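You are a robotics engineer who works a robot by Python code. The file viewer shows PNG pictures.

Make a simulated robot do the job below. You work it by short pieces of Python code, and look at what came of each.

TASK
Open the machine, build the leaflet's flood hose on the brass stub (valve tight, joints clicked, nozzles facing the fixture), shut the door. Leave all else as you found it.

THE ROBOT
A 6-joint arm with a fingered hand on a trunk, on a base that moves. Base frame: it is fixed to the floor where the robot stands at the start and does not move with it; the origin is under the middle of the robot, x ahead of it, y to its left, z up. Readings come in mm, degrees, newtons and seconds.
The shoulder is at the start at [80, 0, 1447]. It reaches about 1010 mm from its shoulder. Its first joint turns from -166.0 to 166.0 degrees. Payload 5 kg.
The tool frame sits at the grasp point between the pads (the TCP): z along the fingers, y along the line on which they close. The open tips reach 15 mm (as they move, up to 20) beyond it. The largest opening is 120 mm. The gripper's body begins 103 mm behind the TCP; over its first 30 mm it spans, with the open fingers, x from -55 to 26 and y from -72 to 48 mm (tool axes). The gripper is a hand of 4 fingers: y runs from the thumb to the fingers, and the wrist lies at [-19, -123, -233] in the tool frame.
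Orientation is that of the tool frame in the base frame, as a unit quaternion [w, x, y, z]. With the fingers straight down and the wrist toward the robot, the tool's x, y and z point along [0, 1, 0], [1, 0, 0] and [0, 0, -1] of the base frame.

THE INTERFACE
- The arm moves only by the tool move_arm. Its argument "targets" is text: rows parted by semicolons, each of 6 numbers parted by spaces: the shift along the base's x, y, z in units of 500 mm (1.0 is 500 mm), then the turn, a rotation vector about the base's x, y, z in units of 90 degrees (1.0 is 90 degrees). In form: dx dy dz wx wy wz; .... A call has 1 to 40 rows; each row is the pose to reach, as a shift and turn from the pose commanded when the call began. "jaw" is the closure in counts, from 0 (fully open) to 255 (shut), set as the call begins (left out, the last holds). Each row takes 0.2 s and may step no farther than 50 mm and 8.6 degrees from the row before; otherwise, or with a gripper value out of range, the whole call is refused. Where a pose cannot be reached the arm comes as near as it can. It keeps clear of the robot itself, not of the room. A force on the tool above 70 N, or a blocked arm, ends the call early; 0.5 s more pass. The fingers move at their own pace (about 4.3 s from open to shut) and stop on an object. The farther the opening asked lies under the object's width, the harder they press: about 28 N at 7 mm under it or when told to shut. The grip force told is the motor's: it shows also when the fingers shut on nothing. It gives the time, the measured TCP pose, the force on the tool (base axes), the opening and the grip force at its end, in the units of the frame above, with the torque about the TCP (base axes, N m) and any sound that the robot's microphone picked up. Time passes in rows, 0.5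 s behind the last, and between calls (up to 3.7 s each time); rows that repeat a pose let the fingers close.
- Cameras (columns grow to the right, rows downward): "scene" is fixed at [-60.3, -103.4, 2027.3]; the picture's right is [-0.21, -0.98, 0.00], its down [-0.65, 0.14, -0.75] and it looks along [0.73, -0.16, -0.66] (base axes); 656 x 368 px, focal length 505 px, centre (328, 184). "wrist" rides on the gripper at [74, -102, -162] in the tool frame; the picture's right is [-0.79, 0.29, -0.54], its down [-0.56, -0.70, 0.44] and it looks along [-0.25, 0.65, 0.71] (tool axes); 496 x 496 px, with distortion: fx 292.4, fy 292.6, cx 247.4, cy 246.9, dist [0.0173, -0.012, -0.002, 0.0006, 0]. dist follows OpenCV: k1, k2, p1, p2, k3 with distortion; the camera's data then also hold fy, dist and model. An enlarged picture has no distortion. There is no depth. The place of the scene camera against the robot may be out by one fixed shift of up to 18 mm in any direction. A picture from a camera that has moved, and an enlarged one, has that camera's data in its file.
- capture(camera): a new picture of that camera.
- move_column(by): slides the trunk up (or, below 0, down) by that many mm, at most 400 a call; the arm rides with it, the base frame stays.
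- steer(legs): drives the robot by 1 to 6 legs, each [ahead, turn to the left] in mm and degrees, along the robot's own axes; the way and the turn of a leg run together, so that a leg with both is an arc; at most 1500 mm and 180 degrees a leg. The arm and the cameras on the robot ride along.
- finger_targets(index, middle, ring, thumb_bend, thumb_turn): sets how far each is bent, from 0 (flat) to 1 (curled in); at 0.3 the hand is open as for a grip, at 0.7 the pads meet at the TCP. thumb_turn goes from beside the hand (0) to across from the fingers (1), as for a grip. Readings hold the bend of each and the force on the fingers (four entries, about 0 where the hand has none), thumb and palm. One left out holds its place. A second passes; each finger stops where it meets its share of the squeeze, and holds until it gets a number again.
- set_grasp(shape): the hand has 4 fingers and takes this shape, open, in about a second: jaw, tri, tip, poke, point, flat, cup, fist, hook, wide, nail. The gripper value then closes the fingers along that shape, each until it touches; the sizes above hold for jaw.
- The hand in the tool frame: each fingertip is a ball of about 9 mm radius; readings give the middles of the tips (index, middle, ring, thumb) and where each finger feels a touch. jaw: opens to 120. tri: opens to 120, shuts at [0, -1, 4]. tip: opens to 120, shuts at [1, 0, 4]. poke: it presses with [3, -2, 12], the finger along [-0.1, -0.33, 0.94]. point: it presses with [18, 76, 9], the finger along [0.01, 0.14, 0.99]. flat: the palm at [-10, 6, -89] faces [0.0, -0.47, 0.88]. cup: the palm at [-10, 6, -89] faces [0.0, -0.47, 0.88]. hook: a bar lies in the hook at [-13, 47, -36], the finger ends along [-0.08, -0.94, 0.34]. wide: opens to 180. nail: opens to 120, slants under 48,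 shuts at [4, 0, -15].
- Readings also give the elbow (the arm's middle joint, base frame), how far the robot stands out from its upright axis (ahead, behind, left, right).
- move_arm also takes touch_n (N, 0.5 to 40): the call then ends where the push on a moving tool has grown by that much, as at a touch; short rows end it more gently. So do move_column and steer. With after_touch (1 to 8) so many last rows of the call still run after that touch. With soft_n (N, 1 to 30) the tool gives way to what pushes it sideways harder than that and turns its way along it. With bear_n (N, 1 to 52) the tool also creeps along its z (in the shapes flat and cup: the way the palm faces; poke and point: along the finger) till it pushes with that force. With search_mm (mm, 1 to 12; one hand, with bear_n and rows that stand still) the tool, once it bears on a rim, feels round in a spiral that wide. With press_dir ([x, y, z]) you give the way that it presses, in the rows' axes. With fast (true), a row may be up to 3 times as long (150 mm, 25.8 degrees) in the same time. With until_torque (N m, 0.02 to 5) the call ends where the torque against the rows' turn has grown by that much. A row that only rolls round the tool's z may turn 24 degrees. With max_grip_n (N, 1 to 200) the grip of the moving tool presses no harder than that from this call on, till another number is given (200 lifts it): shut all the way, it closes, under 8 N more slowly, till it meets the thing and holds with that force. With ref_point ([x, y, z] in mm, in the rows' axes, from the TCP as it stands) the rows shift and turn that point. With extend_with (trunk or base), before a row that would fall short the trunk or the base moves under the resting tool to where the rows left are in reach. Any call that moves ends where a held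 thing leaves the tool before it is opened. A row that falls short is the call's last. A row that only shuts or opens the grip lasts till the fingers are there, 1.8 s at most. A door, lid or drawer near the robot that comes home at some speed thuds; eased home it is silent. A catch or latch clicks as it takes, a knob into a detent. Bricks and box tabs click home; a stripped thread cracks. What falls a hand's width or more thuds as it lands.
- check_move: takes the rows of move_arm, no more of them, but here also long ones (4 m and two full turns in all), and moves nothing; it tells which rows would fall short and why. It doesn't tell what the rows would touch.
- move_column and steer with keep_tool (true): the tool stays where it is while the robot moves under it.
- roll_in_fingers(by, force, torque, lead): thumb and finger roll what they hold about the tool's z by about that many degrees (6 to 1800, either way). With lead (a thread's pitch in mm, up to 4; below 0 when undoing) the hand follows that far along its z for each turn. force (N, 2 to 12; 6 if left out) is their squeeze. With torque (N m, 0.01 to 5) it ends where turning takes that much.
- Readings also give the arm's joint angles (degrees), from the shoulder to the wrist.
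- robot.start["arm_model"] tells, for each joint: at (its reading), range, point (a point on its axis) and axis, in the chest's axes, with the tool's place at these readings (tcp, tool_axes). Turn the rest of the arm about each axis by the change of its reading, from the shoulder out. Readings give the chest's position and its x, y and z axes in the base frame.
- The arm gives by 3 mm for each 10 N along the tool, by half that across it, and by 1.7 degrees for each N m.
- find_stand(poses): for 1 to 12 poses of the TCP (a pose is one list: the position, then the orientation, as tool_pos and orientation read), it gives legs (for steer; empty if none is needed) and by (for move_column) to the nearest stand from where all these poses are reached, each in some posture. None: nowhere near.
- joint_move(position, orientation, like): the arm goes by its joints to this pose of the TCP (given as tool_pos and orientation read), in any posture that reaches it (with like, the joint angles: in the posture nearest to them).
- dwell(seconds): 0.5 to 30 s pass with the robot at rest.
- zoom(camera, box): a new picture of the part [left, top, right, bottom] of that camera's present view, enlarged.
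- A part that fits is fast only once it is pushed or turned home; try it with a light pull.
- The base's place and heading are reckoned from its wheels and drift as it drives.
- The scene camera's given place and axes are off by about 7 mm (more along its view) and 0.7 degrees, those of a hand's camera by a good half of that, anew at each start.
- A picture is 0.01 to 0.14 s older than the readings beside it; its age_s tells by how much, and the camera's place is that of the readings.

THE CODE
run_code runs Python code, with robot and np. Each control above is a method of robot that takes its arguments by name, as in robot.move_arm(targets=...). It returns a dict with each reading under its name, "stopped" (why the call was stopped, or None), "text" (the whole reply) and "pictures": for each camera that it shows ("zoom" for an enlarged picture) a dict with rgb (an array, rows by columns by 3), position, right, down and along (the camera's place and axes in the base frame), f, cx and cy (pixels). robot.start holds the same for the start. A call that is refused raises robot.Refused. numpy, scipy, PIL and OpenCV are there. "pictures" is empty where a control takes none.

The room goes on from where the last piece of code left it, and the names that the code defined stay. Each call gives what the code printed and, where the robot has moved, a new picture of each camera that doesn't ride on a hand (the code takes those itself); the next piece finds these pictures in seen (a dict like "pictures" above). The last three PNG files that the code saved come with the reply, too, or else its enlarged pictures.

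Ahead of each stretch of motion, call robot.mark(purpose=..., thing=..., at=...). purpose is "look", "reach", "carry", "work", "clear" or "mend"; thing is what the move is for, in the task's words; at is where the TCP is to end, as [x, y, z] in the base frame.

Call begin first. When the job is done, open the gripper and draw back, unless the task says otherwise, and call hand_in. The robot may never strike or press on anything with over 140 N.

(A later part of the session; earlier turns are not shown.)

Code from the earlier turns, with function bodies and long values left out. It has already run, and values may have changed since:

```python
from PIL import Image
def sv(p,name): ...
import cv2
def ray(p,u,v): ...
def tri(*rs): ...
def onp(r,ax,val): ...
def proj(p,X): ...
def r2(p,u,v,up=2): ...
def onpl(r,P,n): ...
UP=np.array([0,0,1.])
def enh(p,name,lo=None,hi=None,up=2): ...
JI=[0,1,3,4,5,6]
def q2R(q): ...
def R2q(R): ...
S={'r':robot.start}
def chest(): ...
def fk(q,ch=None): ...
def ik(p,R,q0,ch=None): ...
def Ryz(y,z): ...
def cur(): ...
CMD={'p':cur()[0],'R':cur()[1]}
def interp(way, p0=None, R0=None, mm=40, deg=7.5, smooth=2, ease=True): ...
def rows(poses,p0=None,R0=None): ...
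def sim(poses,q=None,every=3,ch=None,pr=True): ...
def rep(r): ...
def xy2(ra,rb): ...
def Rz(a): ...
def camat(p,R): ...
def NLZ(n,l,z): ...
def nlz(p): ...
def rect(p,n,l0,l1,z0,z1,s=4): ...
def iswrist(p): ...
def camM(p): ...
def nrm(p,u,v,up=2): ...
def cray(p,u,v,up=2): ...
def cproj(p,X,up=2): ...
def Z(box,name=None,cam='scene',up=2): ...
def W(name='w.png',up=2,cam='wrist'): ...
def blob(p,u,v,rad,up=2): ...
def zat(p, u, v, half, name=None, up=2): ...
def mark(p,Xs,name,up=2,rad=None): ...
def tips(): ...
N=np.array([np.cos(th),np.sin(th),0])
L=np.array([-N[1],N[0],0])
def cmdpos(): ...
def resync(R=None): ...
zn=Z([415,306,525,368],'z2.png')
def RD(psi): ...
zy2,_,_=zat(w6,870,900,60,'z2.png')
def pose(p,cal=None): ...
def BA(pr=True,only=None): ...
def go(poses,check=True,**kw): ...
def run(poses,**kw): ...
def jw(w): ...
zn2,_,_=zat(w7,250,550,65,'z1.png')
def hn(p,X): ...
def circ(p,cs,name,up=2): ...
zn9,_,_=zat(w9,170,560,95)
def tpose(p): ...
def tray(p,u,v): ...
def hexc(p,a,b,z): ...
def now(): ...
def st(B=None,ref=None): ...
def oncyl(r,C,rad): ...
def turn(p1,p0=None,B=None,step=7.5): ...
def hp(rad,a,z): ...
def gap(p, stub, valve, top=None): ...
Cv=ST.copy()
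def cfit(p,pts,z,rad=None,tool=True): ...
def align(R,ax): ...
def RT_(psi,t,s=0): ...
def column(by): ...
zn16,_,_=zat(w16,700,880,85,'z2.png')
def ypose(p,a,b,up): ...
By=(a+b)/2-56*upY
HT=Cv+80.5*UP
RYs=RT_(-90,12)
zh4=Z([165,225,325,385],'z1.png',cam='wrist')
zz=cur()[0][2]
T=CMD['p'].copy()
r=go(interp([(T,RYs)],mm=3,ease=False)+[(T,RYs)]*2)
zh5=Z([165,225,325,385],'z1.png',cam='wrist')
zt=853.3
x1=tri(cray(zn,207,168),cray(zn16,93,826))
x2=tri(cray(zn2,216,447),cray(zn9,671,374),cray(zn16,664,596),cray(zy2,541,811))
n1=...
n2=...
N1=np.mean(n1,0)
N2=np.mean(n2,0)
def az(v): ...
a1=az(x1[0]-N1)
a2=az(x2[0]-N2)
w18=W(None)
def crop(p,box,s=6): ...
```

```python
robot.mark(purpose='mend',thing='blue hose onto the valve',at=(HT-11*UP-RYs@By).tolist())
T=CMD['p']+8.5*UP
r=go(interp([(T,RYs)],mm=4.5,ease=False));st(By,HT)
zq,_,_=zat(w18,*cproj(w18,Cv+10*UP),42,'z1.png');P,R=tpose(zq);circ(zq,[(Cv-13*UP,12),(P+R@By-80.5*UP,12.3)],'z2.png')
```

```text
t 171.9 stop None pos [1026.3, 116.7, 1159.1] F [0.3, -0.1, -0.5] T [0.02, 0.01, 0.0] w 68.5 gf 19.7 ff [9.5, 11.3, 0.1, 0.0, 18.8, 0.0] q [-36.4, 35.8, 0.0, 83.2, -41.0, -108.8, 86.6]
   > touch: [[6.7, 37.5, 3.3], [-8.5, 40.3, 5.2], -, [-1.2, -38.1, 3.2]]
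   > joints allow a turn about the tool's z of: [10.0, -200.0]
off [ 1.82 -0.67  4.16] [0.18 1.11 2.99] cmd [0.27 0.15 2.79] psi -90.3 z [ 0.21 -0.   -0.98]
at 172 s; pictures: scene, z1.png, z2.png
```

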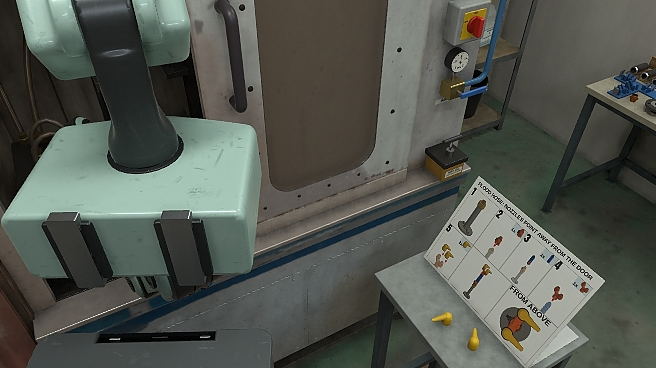

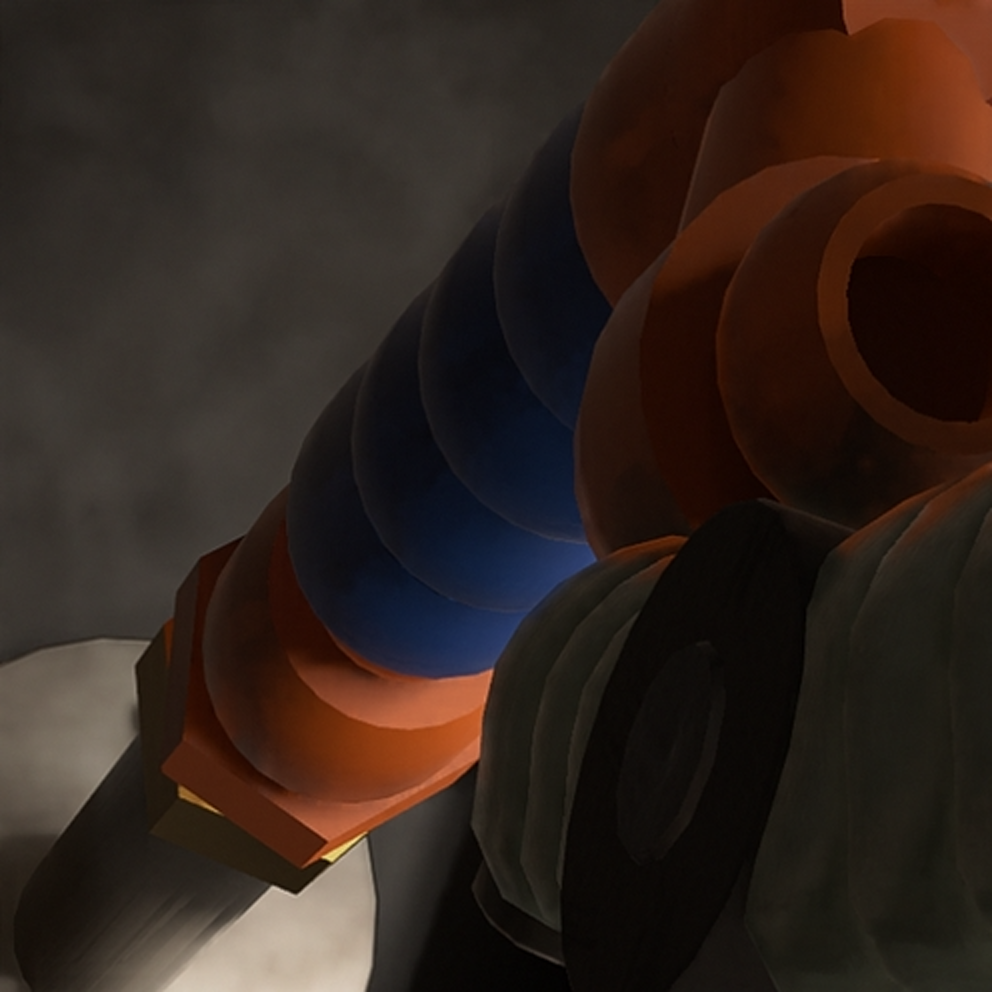

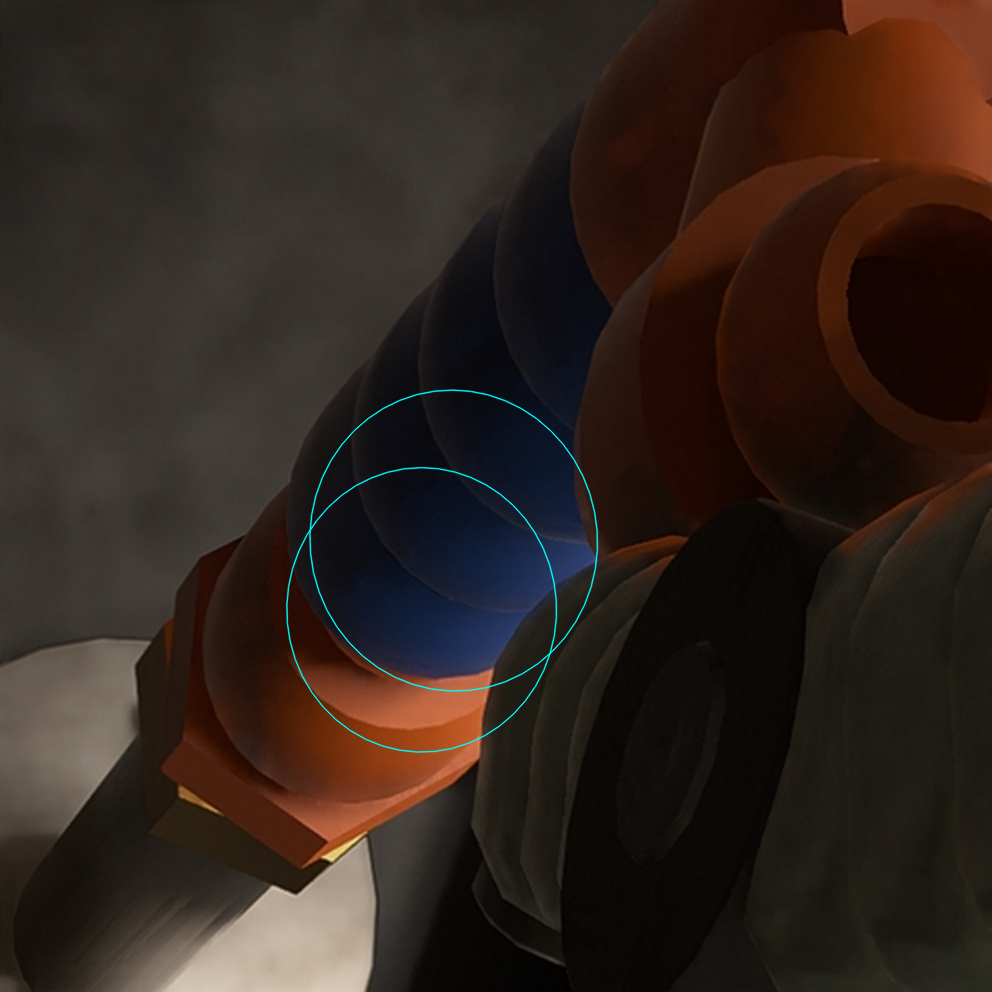

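```python
T=CMD['p']-0.5*L
r=go([(T,RYs)]*8,bear_n=12,press_dir=[0,0,-1]);st(By,HT);print(r['fingertips'])
zq,_,_=zat(w18,*cproj(w18,Cv+10*UP),42,'z1.png')
```

```text
t 173.7 stop None pos [1028.0, 116.4, 1144.0] F [2.4, 2.1, 10.6] T [0.0, 0.01, 0.08] w 68.5 gf 20.1 ff [10.6, 11.1, 0.0, 0.1, 20.0, 0.0] q [-36.3, 34.9, 0.0, 82.0, -40.5, -106.9, 88.2]
   > mean force: [0.61, 1.33, 6.98]
   > touch: [[7.0, 38.0, 3.9], [-8.7, 40.7, 5.3], -, [-1.4, -38.6, 2.9]]
   > joints allow a turn about the tool's z of: [20.0, -210.0]
   > heard: snap
off [  1.52   0.32 -11.37] [  1.89   0.39 -12.11] cmd [ -0.15  -0.16 -18.29] psi -90.4 z [ 0.22 -0.   -0.97]
[[11.1, 42.4, 5.7], [-11.9, 46.1, 4.8], [-33.0, -4.5, -78.4], [0.3, -44.8, 2.8]]
at 174 s; pictures: scene, z1.png
```

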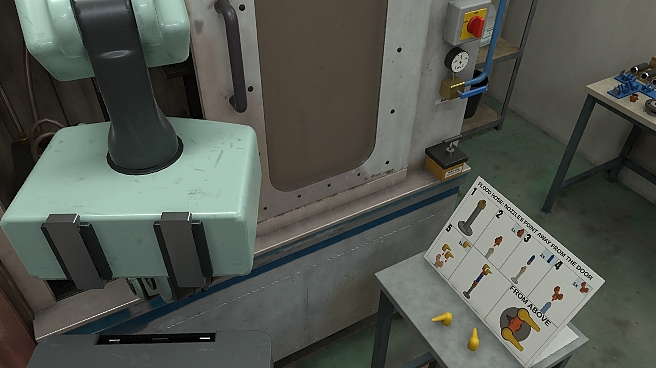

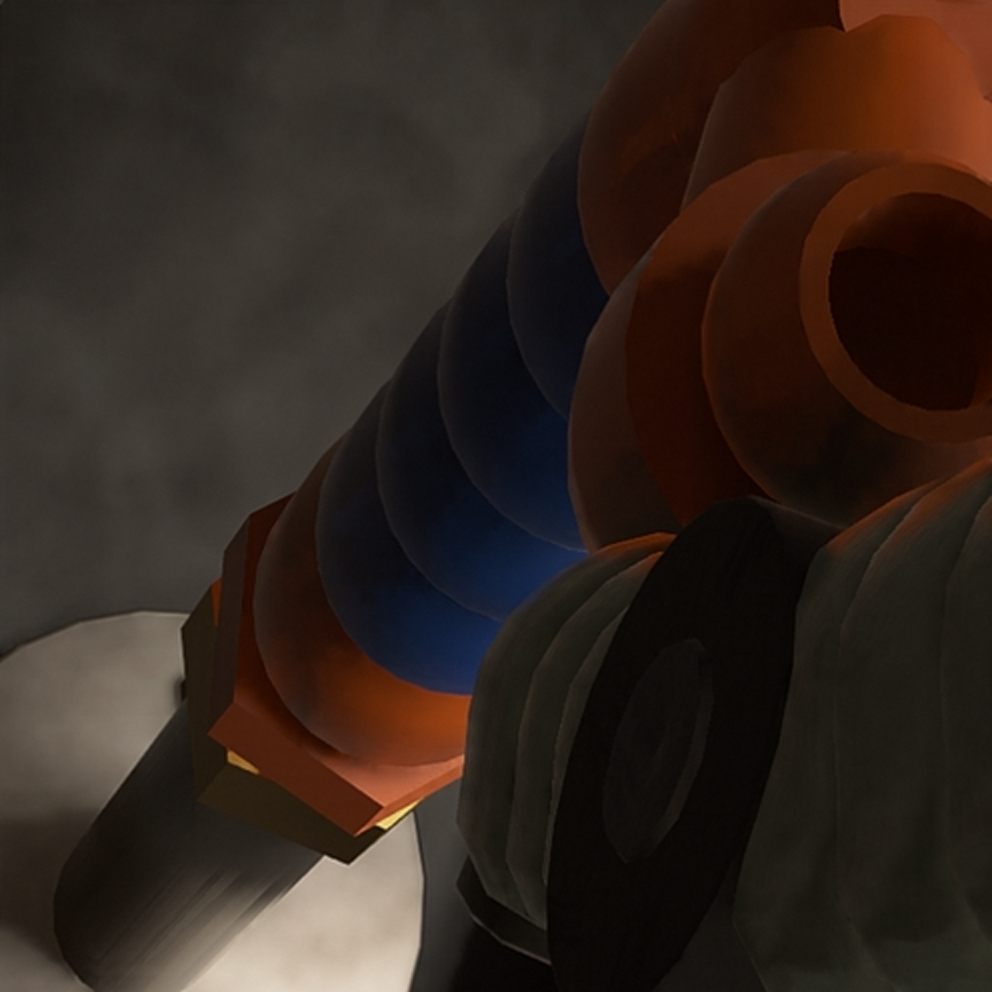

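```python
robot.mark(purpose='work',thing='hose joints',at=(HT-10*UP-RYs@By).tolist())
T=CMD['p']+9.2*UP
r=go(interp([(T,RYs)],mm=3,ease=False)+[(T,RYs)]*2);st(By,HT)
zq,_,_=zat(w18,*cproj(w18,Cv+10*UP),42,'z1.png')
```

```text
t 175.0 stop None pos [1028.2, 115.1, 1147.4] F [0.1, 1.2, -0.2] T [0.03, 0.0, 0.01] w 68.5 gf 20.2 ff [9.5, 11.4, 0.0, 0.1, 19.0, 0.1] q [-36.3, 35.1, 0.0, 82.5, -40.6, -107.7, 87.6]
   > mean force: [-0.16, 0.76, -0.4]
   > touch: [[7.1, 37.2, 4.2], [-8.9, 40.3, 5.0], -, [-1.3, -37.9, 3.0]]
   > joints allow a turn about the tool's z of: [10.0, -200.0]
   > heard: pop
off [-0.04 -0.76 -9.73] [ 1.48 -0.89 -8.71] cmd [-0.15 -0.16 -9.09] psi -90.4 z [ 0.21 -0.   -0.98]
at 175 s; pictures: scene, z1.png
```

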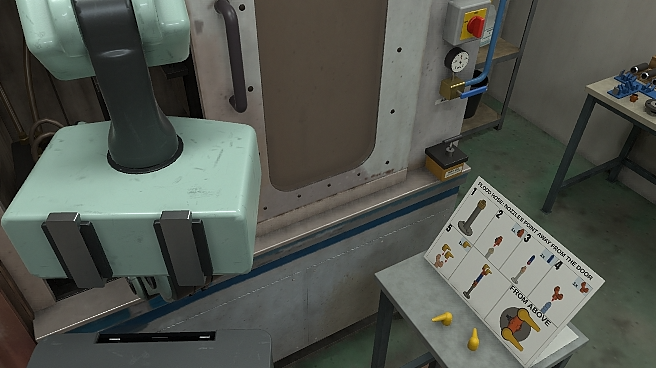

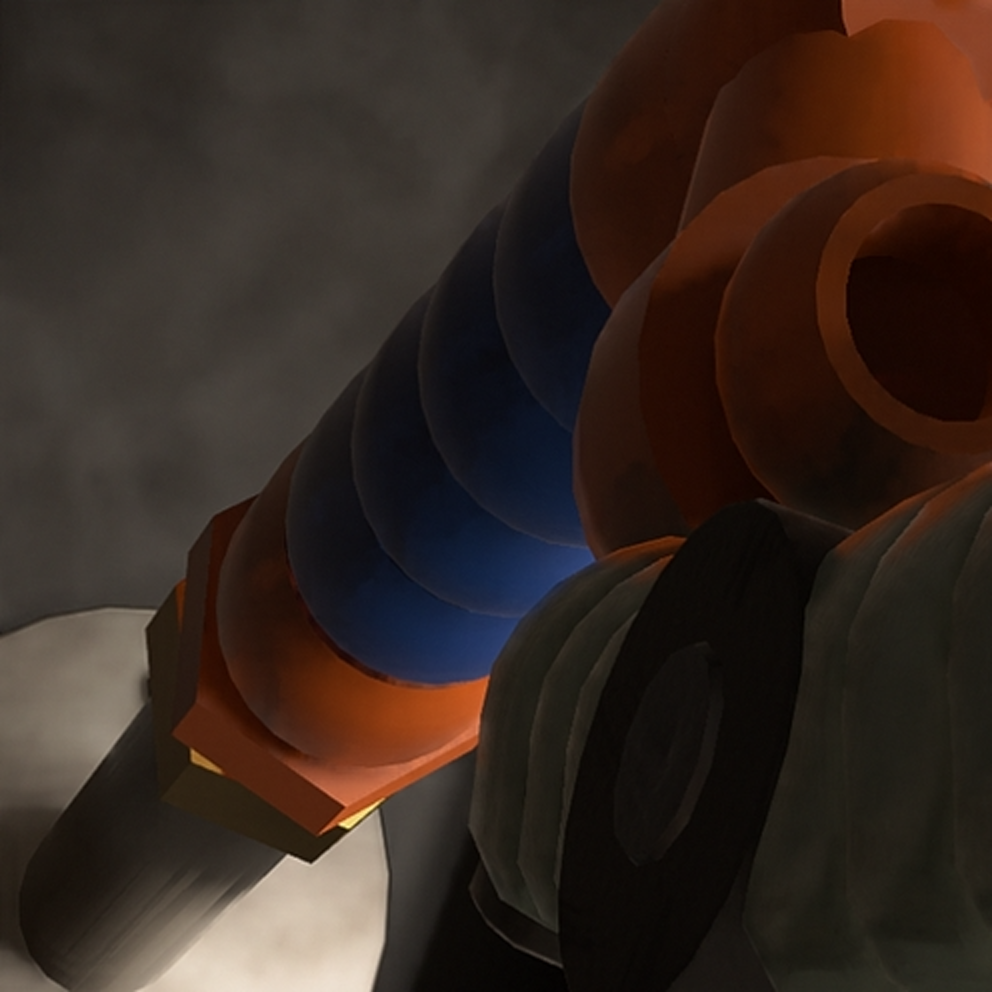

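```python
robot.mark(purpose='mend',thing='blue hose onto the valve',at=(HT-11*UP-RYs@By).tolist())
def step(d,n=3,B=None,ref=None):
    T=CMD['p']+d;r=robot.move_arm(targets=rows([(T,CMD['R'])]*n));S['r']=r;CMD['p']=T
    print('cmd',nlz(T+CMD['R']@B-ref),'meas',nlz(cur()[0]+cur()[1]@B-ref),'F',nlz(np.array(r['mean force'])),'T',r['ft_torque'],r.get('heard'),r['stopped']);return r
for i in range(6):
    r=step(-1.5*UP,3,By,HT)
    if r.get('heard'): break
zq,_,_=zat(w18,*cproj(w18,Cv+10*UP),42,'z1.png')
```

```text
cmd [ -0.15  -0.16 -10.59] meas [-1.57 -0.31 -9.21] F [-0.5   0.54  0.62] T [0.13, 0.03, 0.01] None None
cmd [ -0.15  -0.16 -12.09] meas [-1.35 -0.14 -9.71] F [-0.2   0.71  2.66] T [0.08, 0.08, 0.03] None None
cmd [ -0.15  -0.16 -13.59] meas [  0.66   0.31 -10.31] F [1.3  0.7  3.42] T [0.06, 0.04, -0.02] None None
cmd [ -0.15  -0.16 -15.09] meas [  0.69   0.4  -10.51] F [0.5  0.59 4.88] T [0.02, 0.04, 0.02] None None
cmd [ -0.15  -0.16 -16.59] meas [  0.8    0.49 -10.61] F [0.82 0.63 8.5 ] T [0.02, 0.08, -0.03] None None
cmd [ -0.15  -0.16 -18.09] meas [  0.45   1.47 -11.31] F [ 3.31  1.27 11.97] T [0.02, 0.05, -0.05] snap None
at 179 s; pictures: scene, z1.png
```

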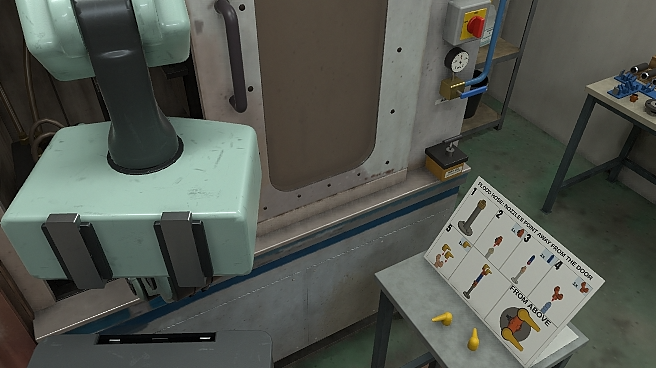

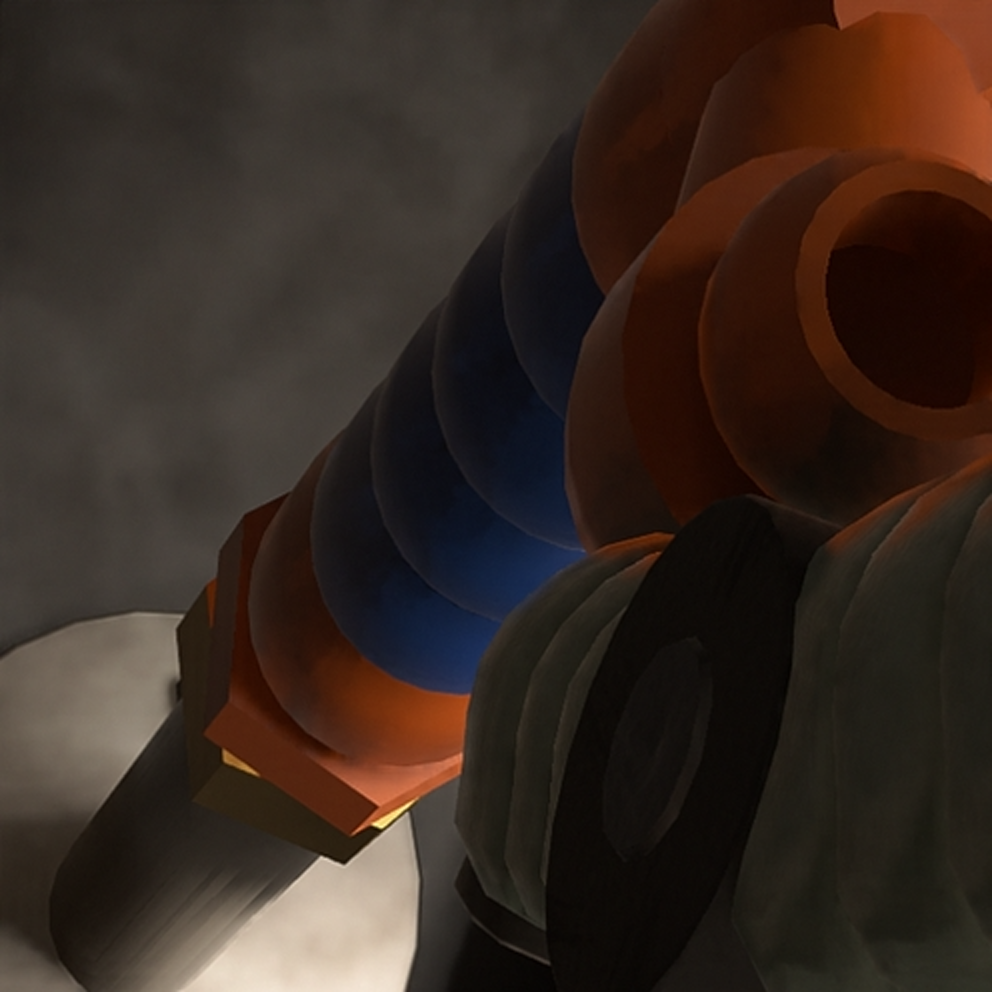

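```python
def lat(r,k=0.4):
    f=np.array(r['mean force'])*[1,1,0];return np.clip(f*k,-1.5,1.5)
r=step(-3*UP+lat(r),3,By,HT)
for i in range(8):
    fz=r['mean force'][2]
    if fz<-1.5: break
    r=step(min(4,max(1.0,(fz+1)/2.5))*UP+lat(r),3,By,HT)
    if r.get('heard'): break
zq,_,_=zat(w18,*cproj(w18,Cv+10*UP),42,'z1.png')
```

```text
cmd [  1.17   0.35 -21.09] meas [  3.37   0.4  -11.71] F [ 0.08  0.53 15.5 ] T [0.02, 0.08, -0.03] None None
cmd [  1.21   0.56 -17.09] meas [  2.93   0.62 -11.41] F [0.39 0.64 9.78] T [-0.01, 0.06, -0.02] None None
cmd [  1.36   0.81 -13.09] meas [  0.05   1.66 -11.41] F [0.32 0.27 4.14] T [-0.04, 0.03, -0.05] None None
cmd [  1.49   0.92 -11.03] meas [  0.17   1.71 -11.21] F [0.29 0.19 0.72] T [0.01, 0.03, -0.02] None None
cmd [  1.6    0.99 -10.03] meas [  0.44   1.84 -11.01] F [-0.22 -0.43 -1.87] T [-0.03, 0.04, 0.0] None None
at 183 s; pictures: scene, z1.png
```

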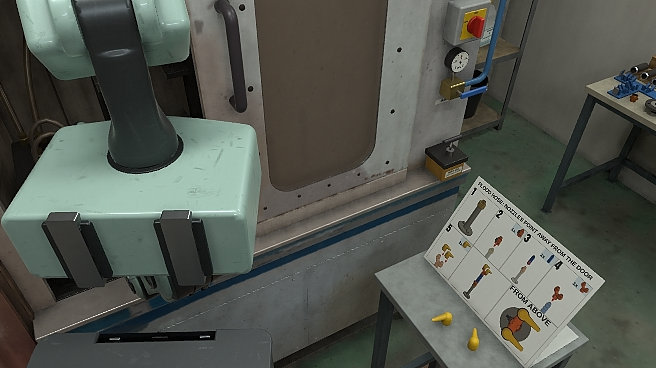

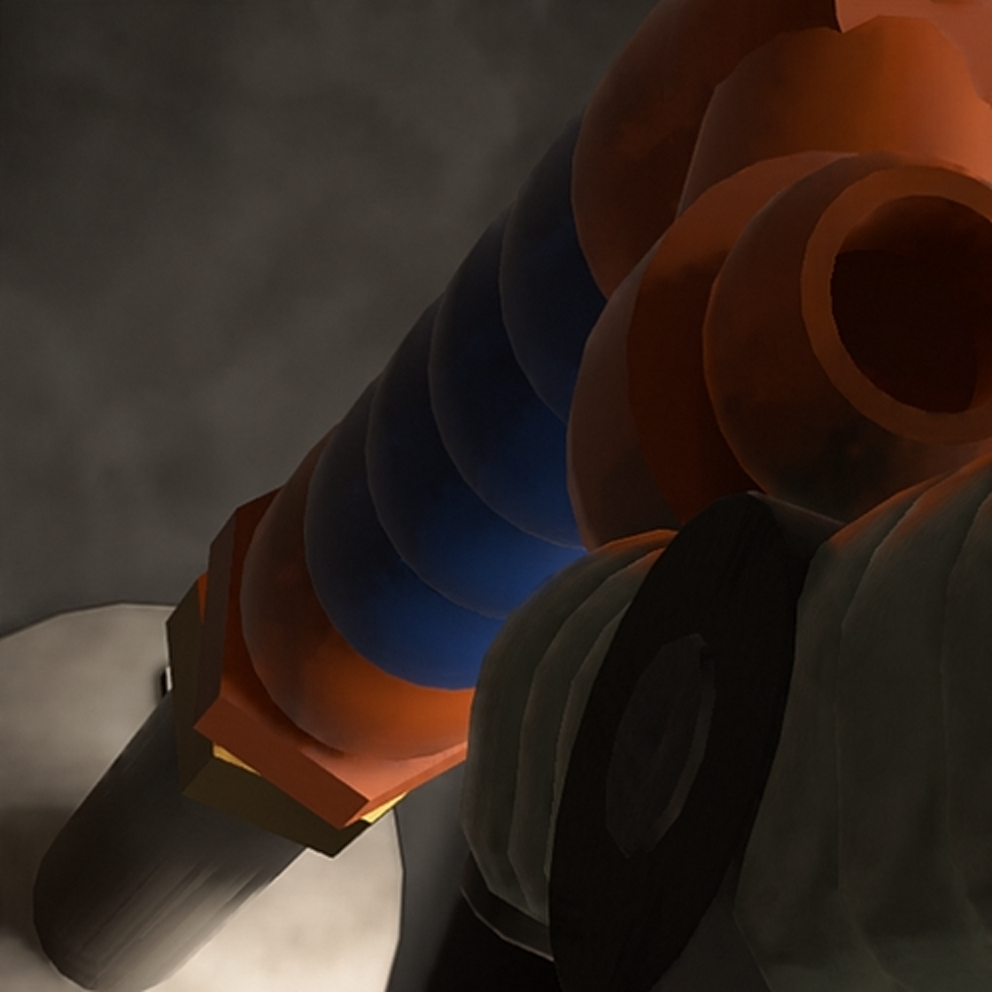

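```python
robot.mark(purpose='clear',thing='Y piece',at=(CMD['p']+45*UP).tolist())
T=CMD['p']-1.8*UP
r=go([(T,RYs)]*4+interp([(T+46*UP,RYs)],p0=T,R0=RYs,mm=14),jaw=jw(100));st(By,HT)
zy5=Z([165,240,305,380],'z1.png',cam='wrist')
YT=HT+45*UP;print(cproj(zy5,YT-27.85*L),cproj(zy5,YT+27.85*L))
cp,cR=chest()
for t in (10,14):
  for dz in (0,-40,-70):
    for nm,p,psi in [('n1',N1+18*UP,a1-90),('n2',N2+18*UP,a2-90),('R',YT-28*L+38*UP,-90),('L',YT+28*L+38*UP,-90)]:
        if dz<0 and nm!='n1': continue
        ch=(cp+[0,0,dz],cR);v=p-ch[0];q,e=ik(p,RT_(psi,t),[-np.degrees(np.arctan2(v[1],v[0]-80))-10,40,0,70,0,-70,20],ch);print(t,dz,nm,q[JI].round(0),'e%.0f'%e)
```

```text
t 185.2 stop None pos [1029.4, 115.6, 1190.6] F [-0.1, -0.3, -0.3] T [0.0, 0.04, 0.0] w 100.7 gf 0.1 ff [0.0, 0.0, 0.0, 0.0, 0.0, 0.0] q [-36.3, 38.0, 0.0, 85.0, -42.0, -111.8, 83.7]
   > joints allow a turn about the tool's z of: [0.0, -190.0]
off [ 1.45 -0.11 35.27] [ 2.76 -0.82 34.49] cmd [ 1.6   0.99 34.17] psi -90.5 z [ 0.21 -0.   -0.98]
[558.41 360.42] [399.55 818.3 ]
10 0 n1 [ 69.  48.  12.  43. -63. -92.] e20
10 0 n2 [ 60.  18.  64. -28. -54.  65.] e0
10 0 R [ -34.   39.   85.  -42. -113.   79.] e0
10 0 L [ -39.   40.   83.  -43. -115.   83.] e0
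10 -40 n1 [ 69.  51.  12.  42. -68. -90.] e2
10 -70 n1 [ 69.  43.  34.  39. -79. -81.] e0
14 0 n1 [ 69.  48.  12.  42. -66. -90.] e31
14 0 n2 [ 61.  16.  66. -25. -50.  65.] e0
14 0 R [ -34.   37.   89.  -42. -111.   81.] e0
14 0 L [ -39.   38.   87.  -43. -113.   85.] e0
14 -40 n1 [ 69.  51.  12.  42. -70. -88.] e13
14 -70 n1 [ 69.  53.  12.  41. -73. -87.] e1
at 185 s; pictures: scene, z1.png
```

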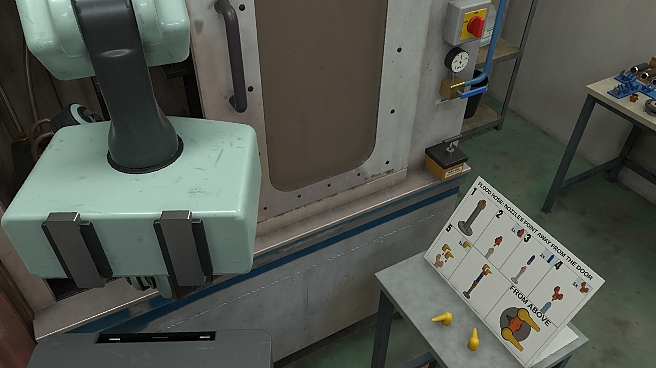

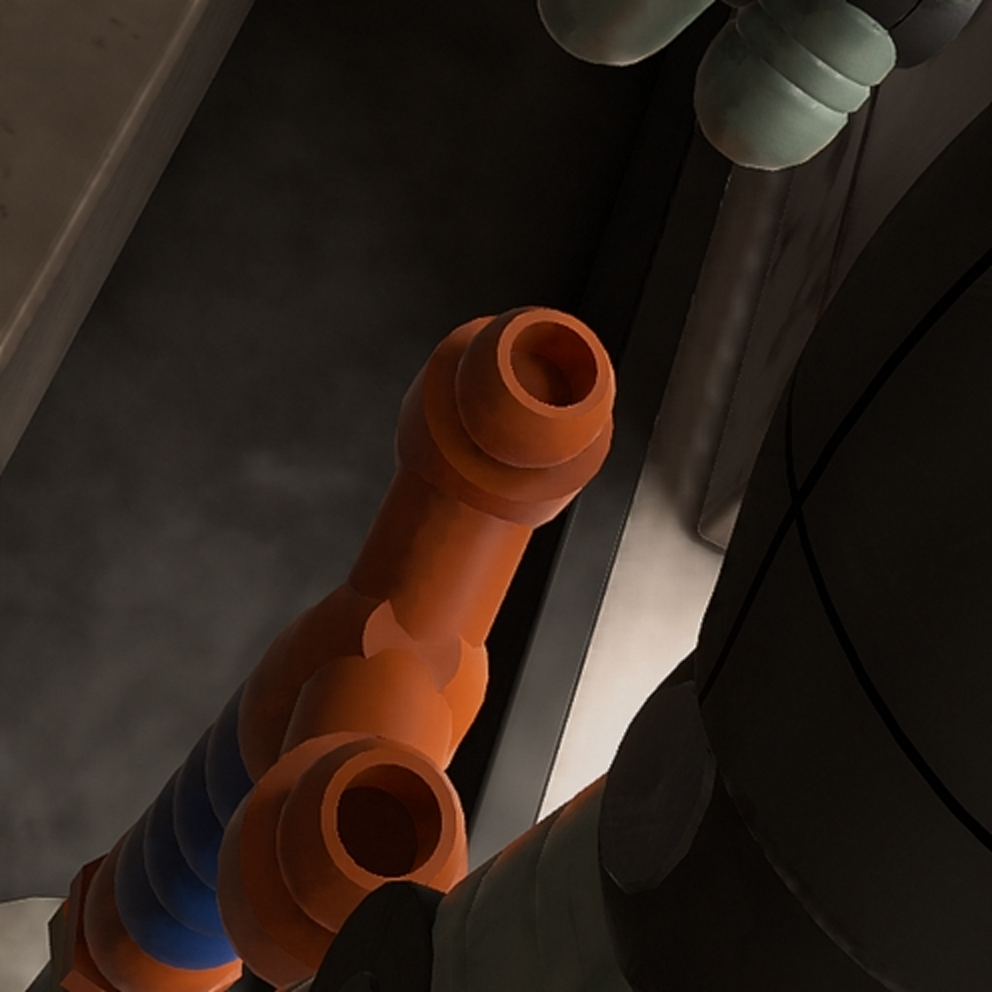

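```python
P,R=tpose(zy5);a,b=ypose(zy5,(554,364),(389,820),R.T@UP);YR,YL=P+R@a,P+R@b;print(nlz(YR-HT),nlz(YL-HT),az(YR-YL))
R1=RT_(a1-91,10);G1=N1+14*UP-R1@np.array([-0.3,-0.5,4.5])
robot.mark(purpose='reach',thing='first nozzle',at=G1.tolist())
ps=interp([(NLZ(880,-200,1185),RT_(-75,18,8)),(NLZ(700,-450,1070),RT_(-55,10)),(G1+88*UP,R1)]);sim(ps,every=4)
r=go(ps,jaw=jw(42),max_grip_n=22)
w19=W();zn19,_,_=zat(w19,*cproj(w19,N1+15*UP+15*R1[:,0]),60,'z1.png');circ(zn19,[(N1,12.5),(x1[0],1)],'z1.png');print(cur()[0]-CMD['p'])
```

```text
[  0.27 -27.44  44.56] [ 0.86 28.26 44.56] -90.60661000586163
0 [1004.  106. 1189.] q [ -37.   34.   93.  -43. -113.   80.] dq8 el [ 631.   73. 1238.] wr [ 896.  204. 1410.] 
4 [ 892.   28. 1172.] q [ -34.    9.  126.  -42. -104.   65.] dq5 el [ 494.    0. 1160.] wr [ 740.  108. 1372.] 
8 [ 842. -108. 1119.] q [ -8.  -4. 133. -19. -91.  42.] dq8 el [ 410.  -42. 1147.] wr [ 697.  -55. 1333.] 
12 [ 793. -245. 1067.] q [ 24.  -5. 127.   6. -84.   8.] dq9 el [ 403.  -44. 1147.] wr [ 659. -218. 1293.] 
16 [ 736. -383. 1026.] q [ 50.   4. 109.  27. -86. -27.] dq8 el [ 435. -101. 1153.] wr [ 599. -385. 1252.] 
20 [ 678. -520.  985.] q [ 64.  22.  77.  37. -88. -56.] dq10 el [ 452. -223. 1193.] wr [ 545. -552. 1211.] 
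23 [ 641. -607.  960.] q [ 69.  40.  42.  39. -82. -77.] dq12 el [ 453. -329. 1271.] wr [ 514. -655. 1186.] 
t 190.5 stop None pos [643.0, -608.4, 958.6] F [-0.5, -0.1, 0.5] T [-0.01, -0.07, -0.02] w 39.9 gf 0.0 ff [0.0, 0.0, 0.1, 0.0, 0.0, 0.0] q [69.1, 40.8, 0.0, 40.1, 38.9, -81.2, -77.0]
   > joints allow a turn about the tool's z of: [160.0, -10.0]
[ 1.62 -1.84 -1.18]
at 191 s; pictures: scene, w.png, z1.png
```

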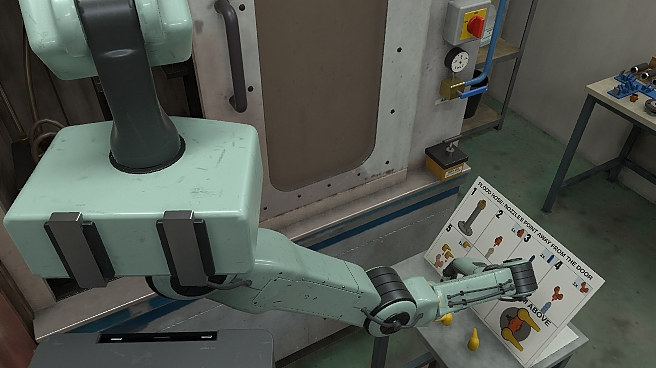

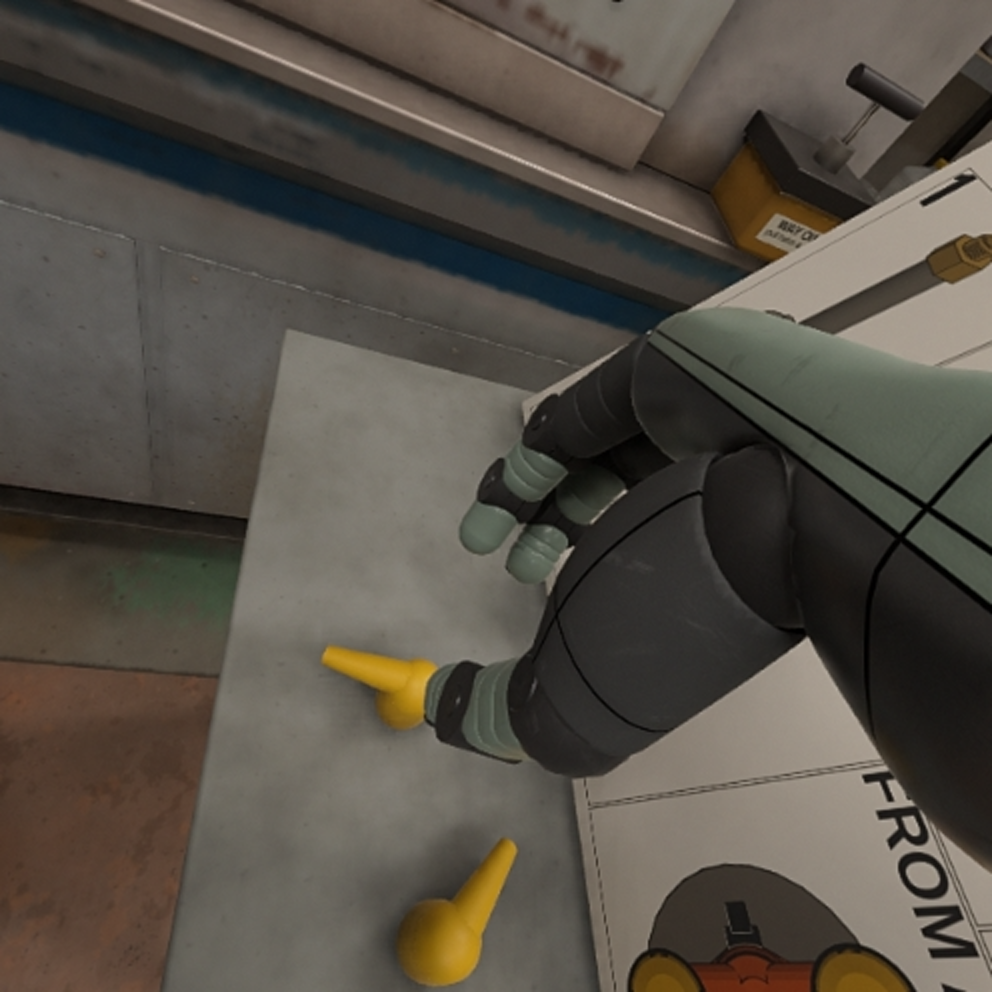

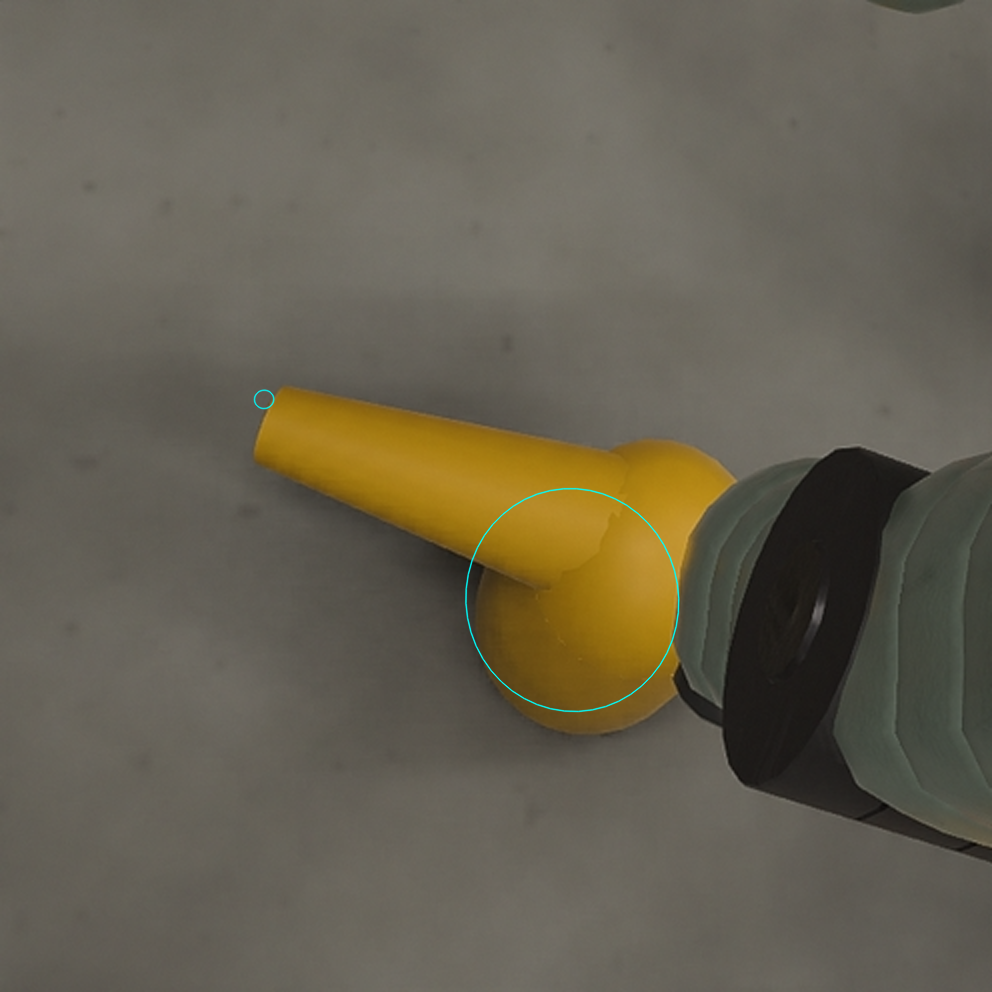

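```python
print(nlz(cfit(zn19,[(476,620),(488,675),(530,720),(585,735)],zt,12.5,False)-N1))
column(-72)
zn20=Z([160,240,300,380],cam='wrist');circ(zn20,[(N1,12.5),(x1[0],1)],'z1.png');print(R1.T@(G1-cur()[0]),R1.T@(G1-tpose(zn20)[0]),R1.T@(G1-CMD['p']))
```

```text
[-2.55 -1.27  0.  ]
t 192.0 stop None pos [642.8, -607.1, 888.4] F [0.2, -0.1, -0.3] T [0.0, 0.01, 0.01] w 39.9 gf 0.1 ff [0.1, 0.1, 0.1, 0.0, 0.0, 0.0] q [69.1, 40.4, 0.0, 41.1, 38.8, -81.4, -76.7]
[-2.47 -1.46 16.44] [-3.58 -1.98 16.01] [-2.48 -1.63 15.14]
at 192 s; pictures: scene, z1.png
```

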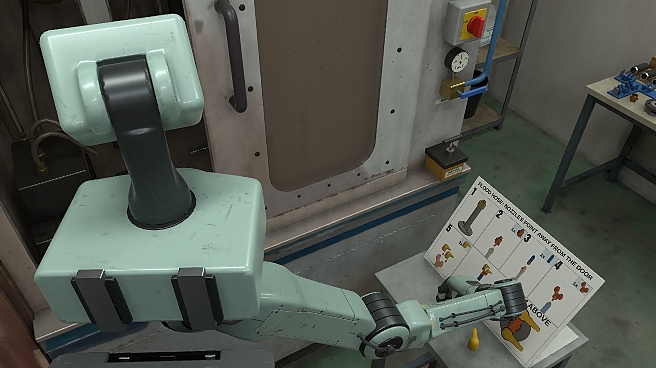

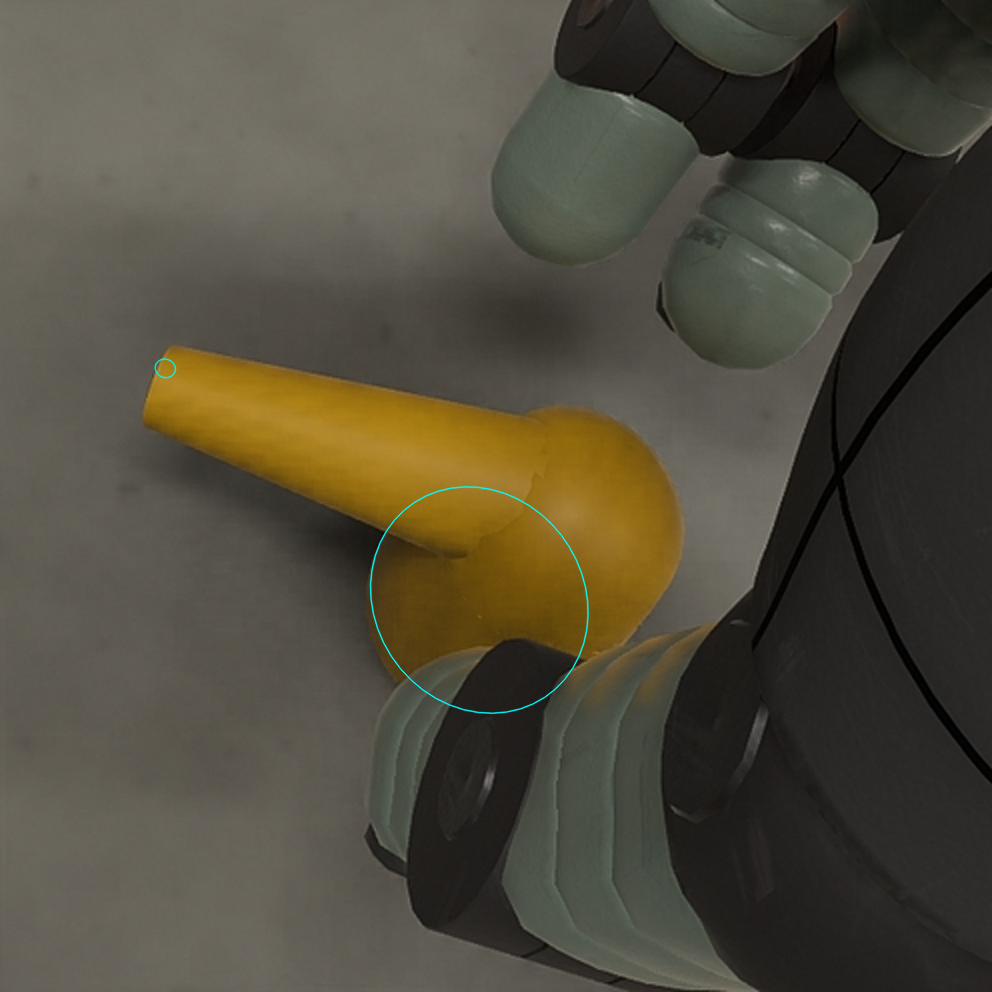

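```python
tp=onp(cray(zn20,158,387),2,zt+16.3);d=(tp-x1[0])*[1,1,0];print(R1.T@d)
P,R=tpose(zn20);T=CMD['p']+(G1+d-P);T[2]=G1[2]-0.6
r=go(interp([(T,R1)],mm=6),jaw=jw(37));print(R1.T@(G1+d-cur()[0]))
r=go([(T,R1)]*5,jaw=255);print(r['fingertips'],R1.T@(G1+d-cur()[0]))
zn21=Z([160,240,300,380],'z1.png',cam='wrist')
```

```text
[-0.26 -2.12 -0.05]
t 193.0 stop None pos [640.2, -607.4, 870.8] F [-1.0, 0.9, -0.3] T [-0.02, -0.04, 0.02] w 37.0 gf 0.0 ff [0.0, 0.0, 0.0, 0.1, 0.1, 0.0] q [69.4, 41.9, 0.0, 35.3, 39.2, -78.3, -79.7]
   > joints allow a turn about the tool's z of: [150.0, 0.0]
[ 0.85 -1.01 -0.85]
t 195.3 stop None pos [640.0, -607.1, 871.1] F [-0.9, 0.4, 2.5] T [-0.03, 0.0, 0.0] w 17.3 gf 15.3 ff [7.0, 7.2, 0.0, 0.0, 13.9, 0.0] q [69.4, 41.8, 0.0, 35.5, 39.3, -78.4, -79.6]
   > mean force: [-0.01, 0.07, 0.58]
   > touch: [[6.5, 11.5, 4.9], [-8.2, 14.1, 6.6], -, [-0.9, -8.3, 3.4]]
   > joints allow a turn about the tool's z of: [150.0, 0.0]
[[11.1, 17.3, 5.0], [-12.2, 18.9, 5.2], [-32.6, -6.3, -76.3], [0.1, -15.7, 2.8]] [ 0.52 -0.79 -0.6 ]
at 195 s; pictures: scene, z1.png
```

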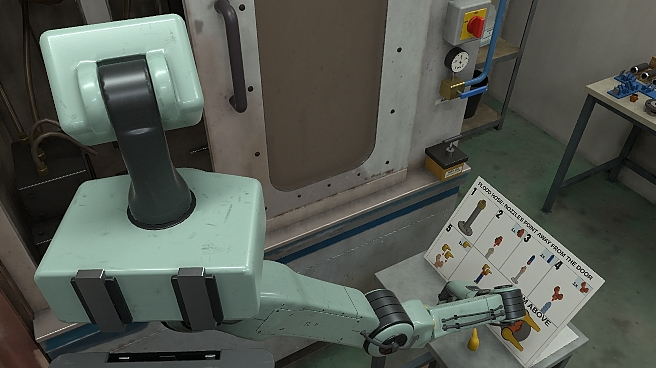

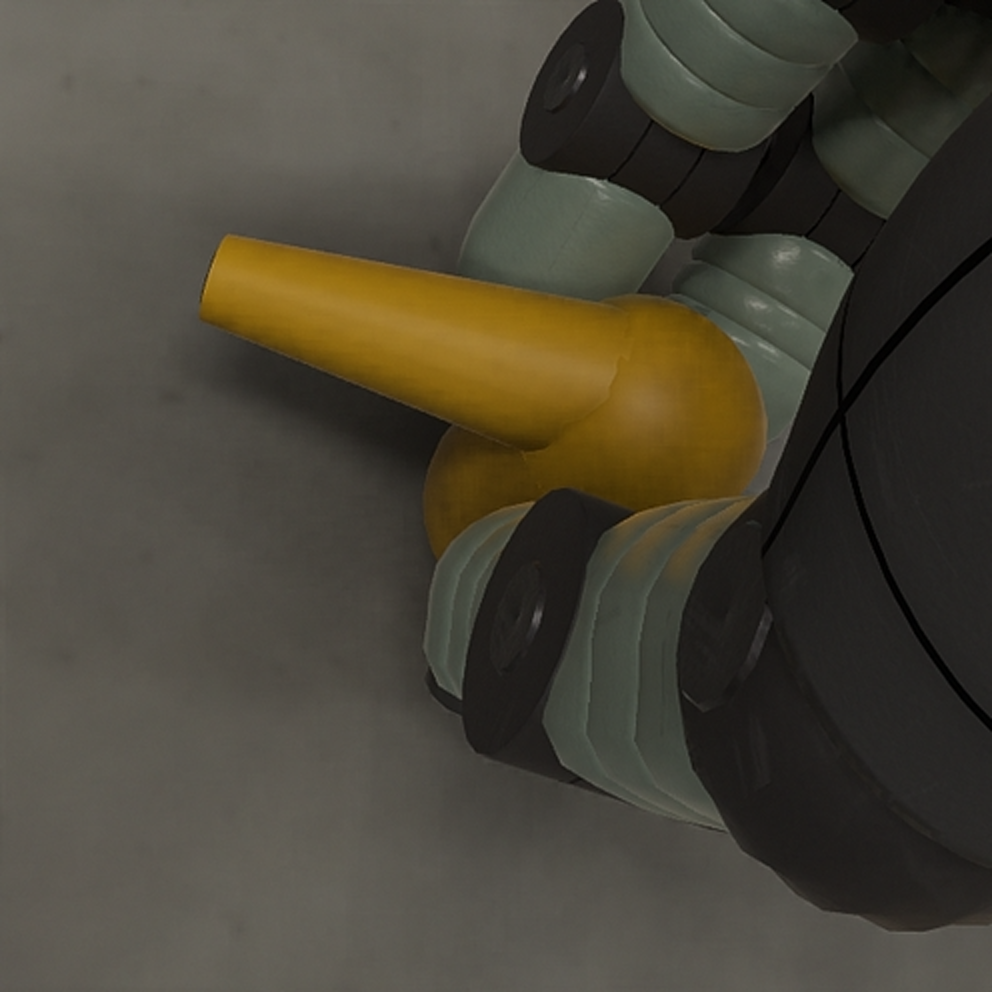

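```python
upN=tpose(zn21)[1].T@UP;hN=cur()[0][2]-zt
robot.mark(purpose='carry',thing='first nozzle',at=(YR+7*UP).tolist())
column(74);print(S['r']['fingertips'],S['r']['trunk travel left (down, up)'])
zn22=Z([160,240,300,380],'z1.png',cam='wrist')
```

```text
t 196.8 stop None pos [640.1, -607.9, 944.3] F [0.8, -0.4, 0.1] T [0.02, -0.01, 0.03] w 17.3 gf 15.1 ff [6.9, 6.9, 0.0, 0.1, 13.8, 0.0] q [69.4, 41.8, 0.0, 35.5, 39.2, -78.3, -79.7]
   > touch: [[7.1, 12.7, 3.2], [-7.4, 14.6, 5.9], -, [-0.6, -8.5, 4.2]]
[[11.1, 17.3, 5.0], [-12.2, 18.9, 5.2], [-33.1, -6.1, -78.2], [0.1, -15.7, 2.8]] [-838.0, 2.0]
at 197 s; pictures: scene, z1.png
```

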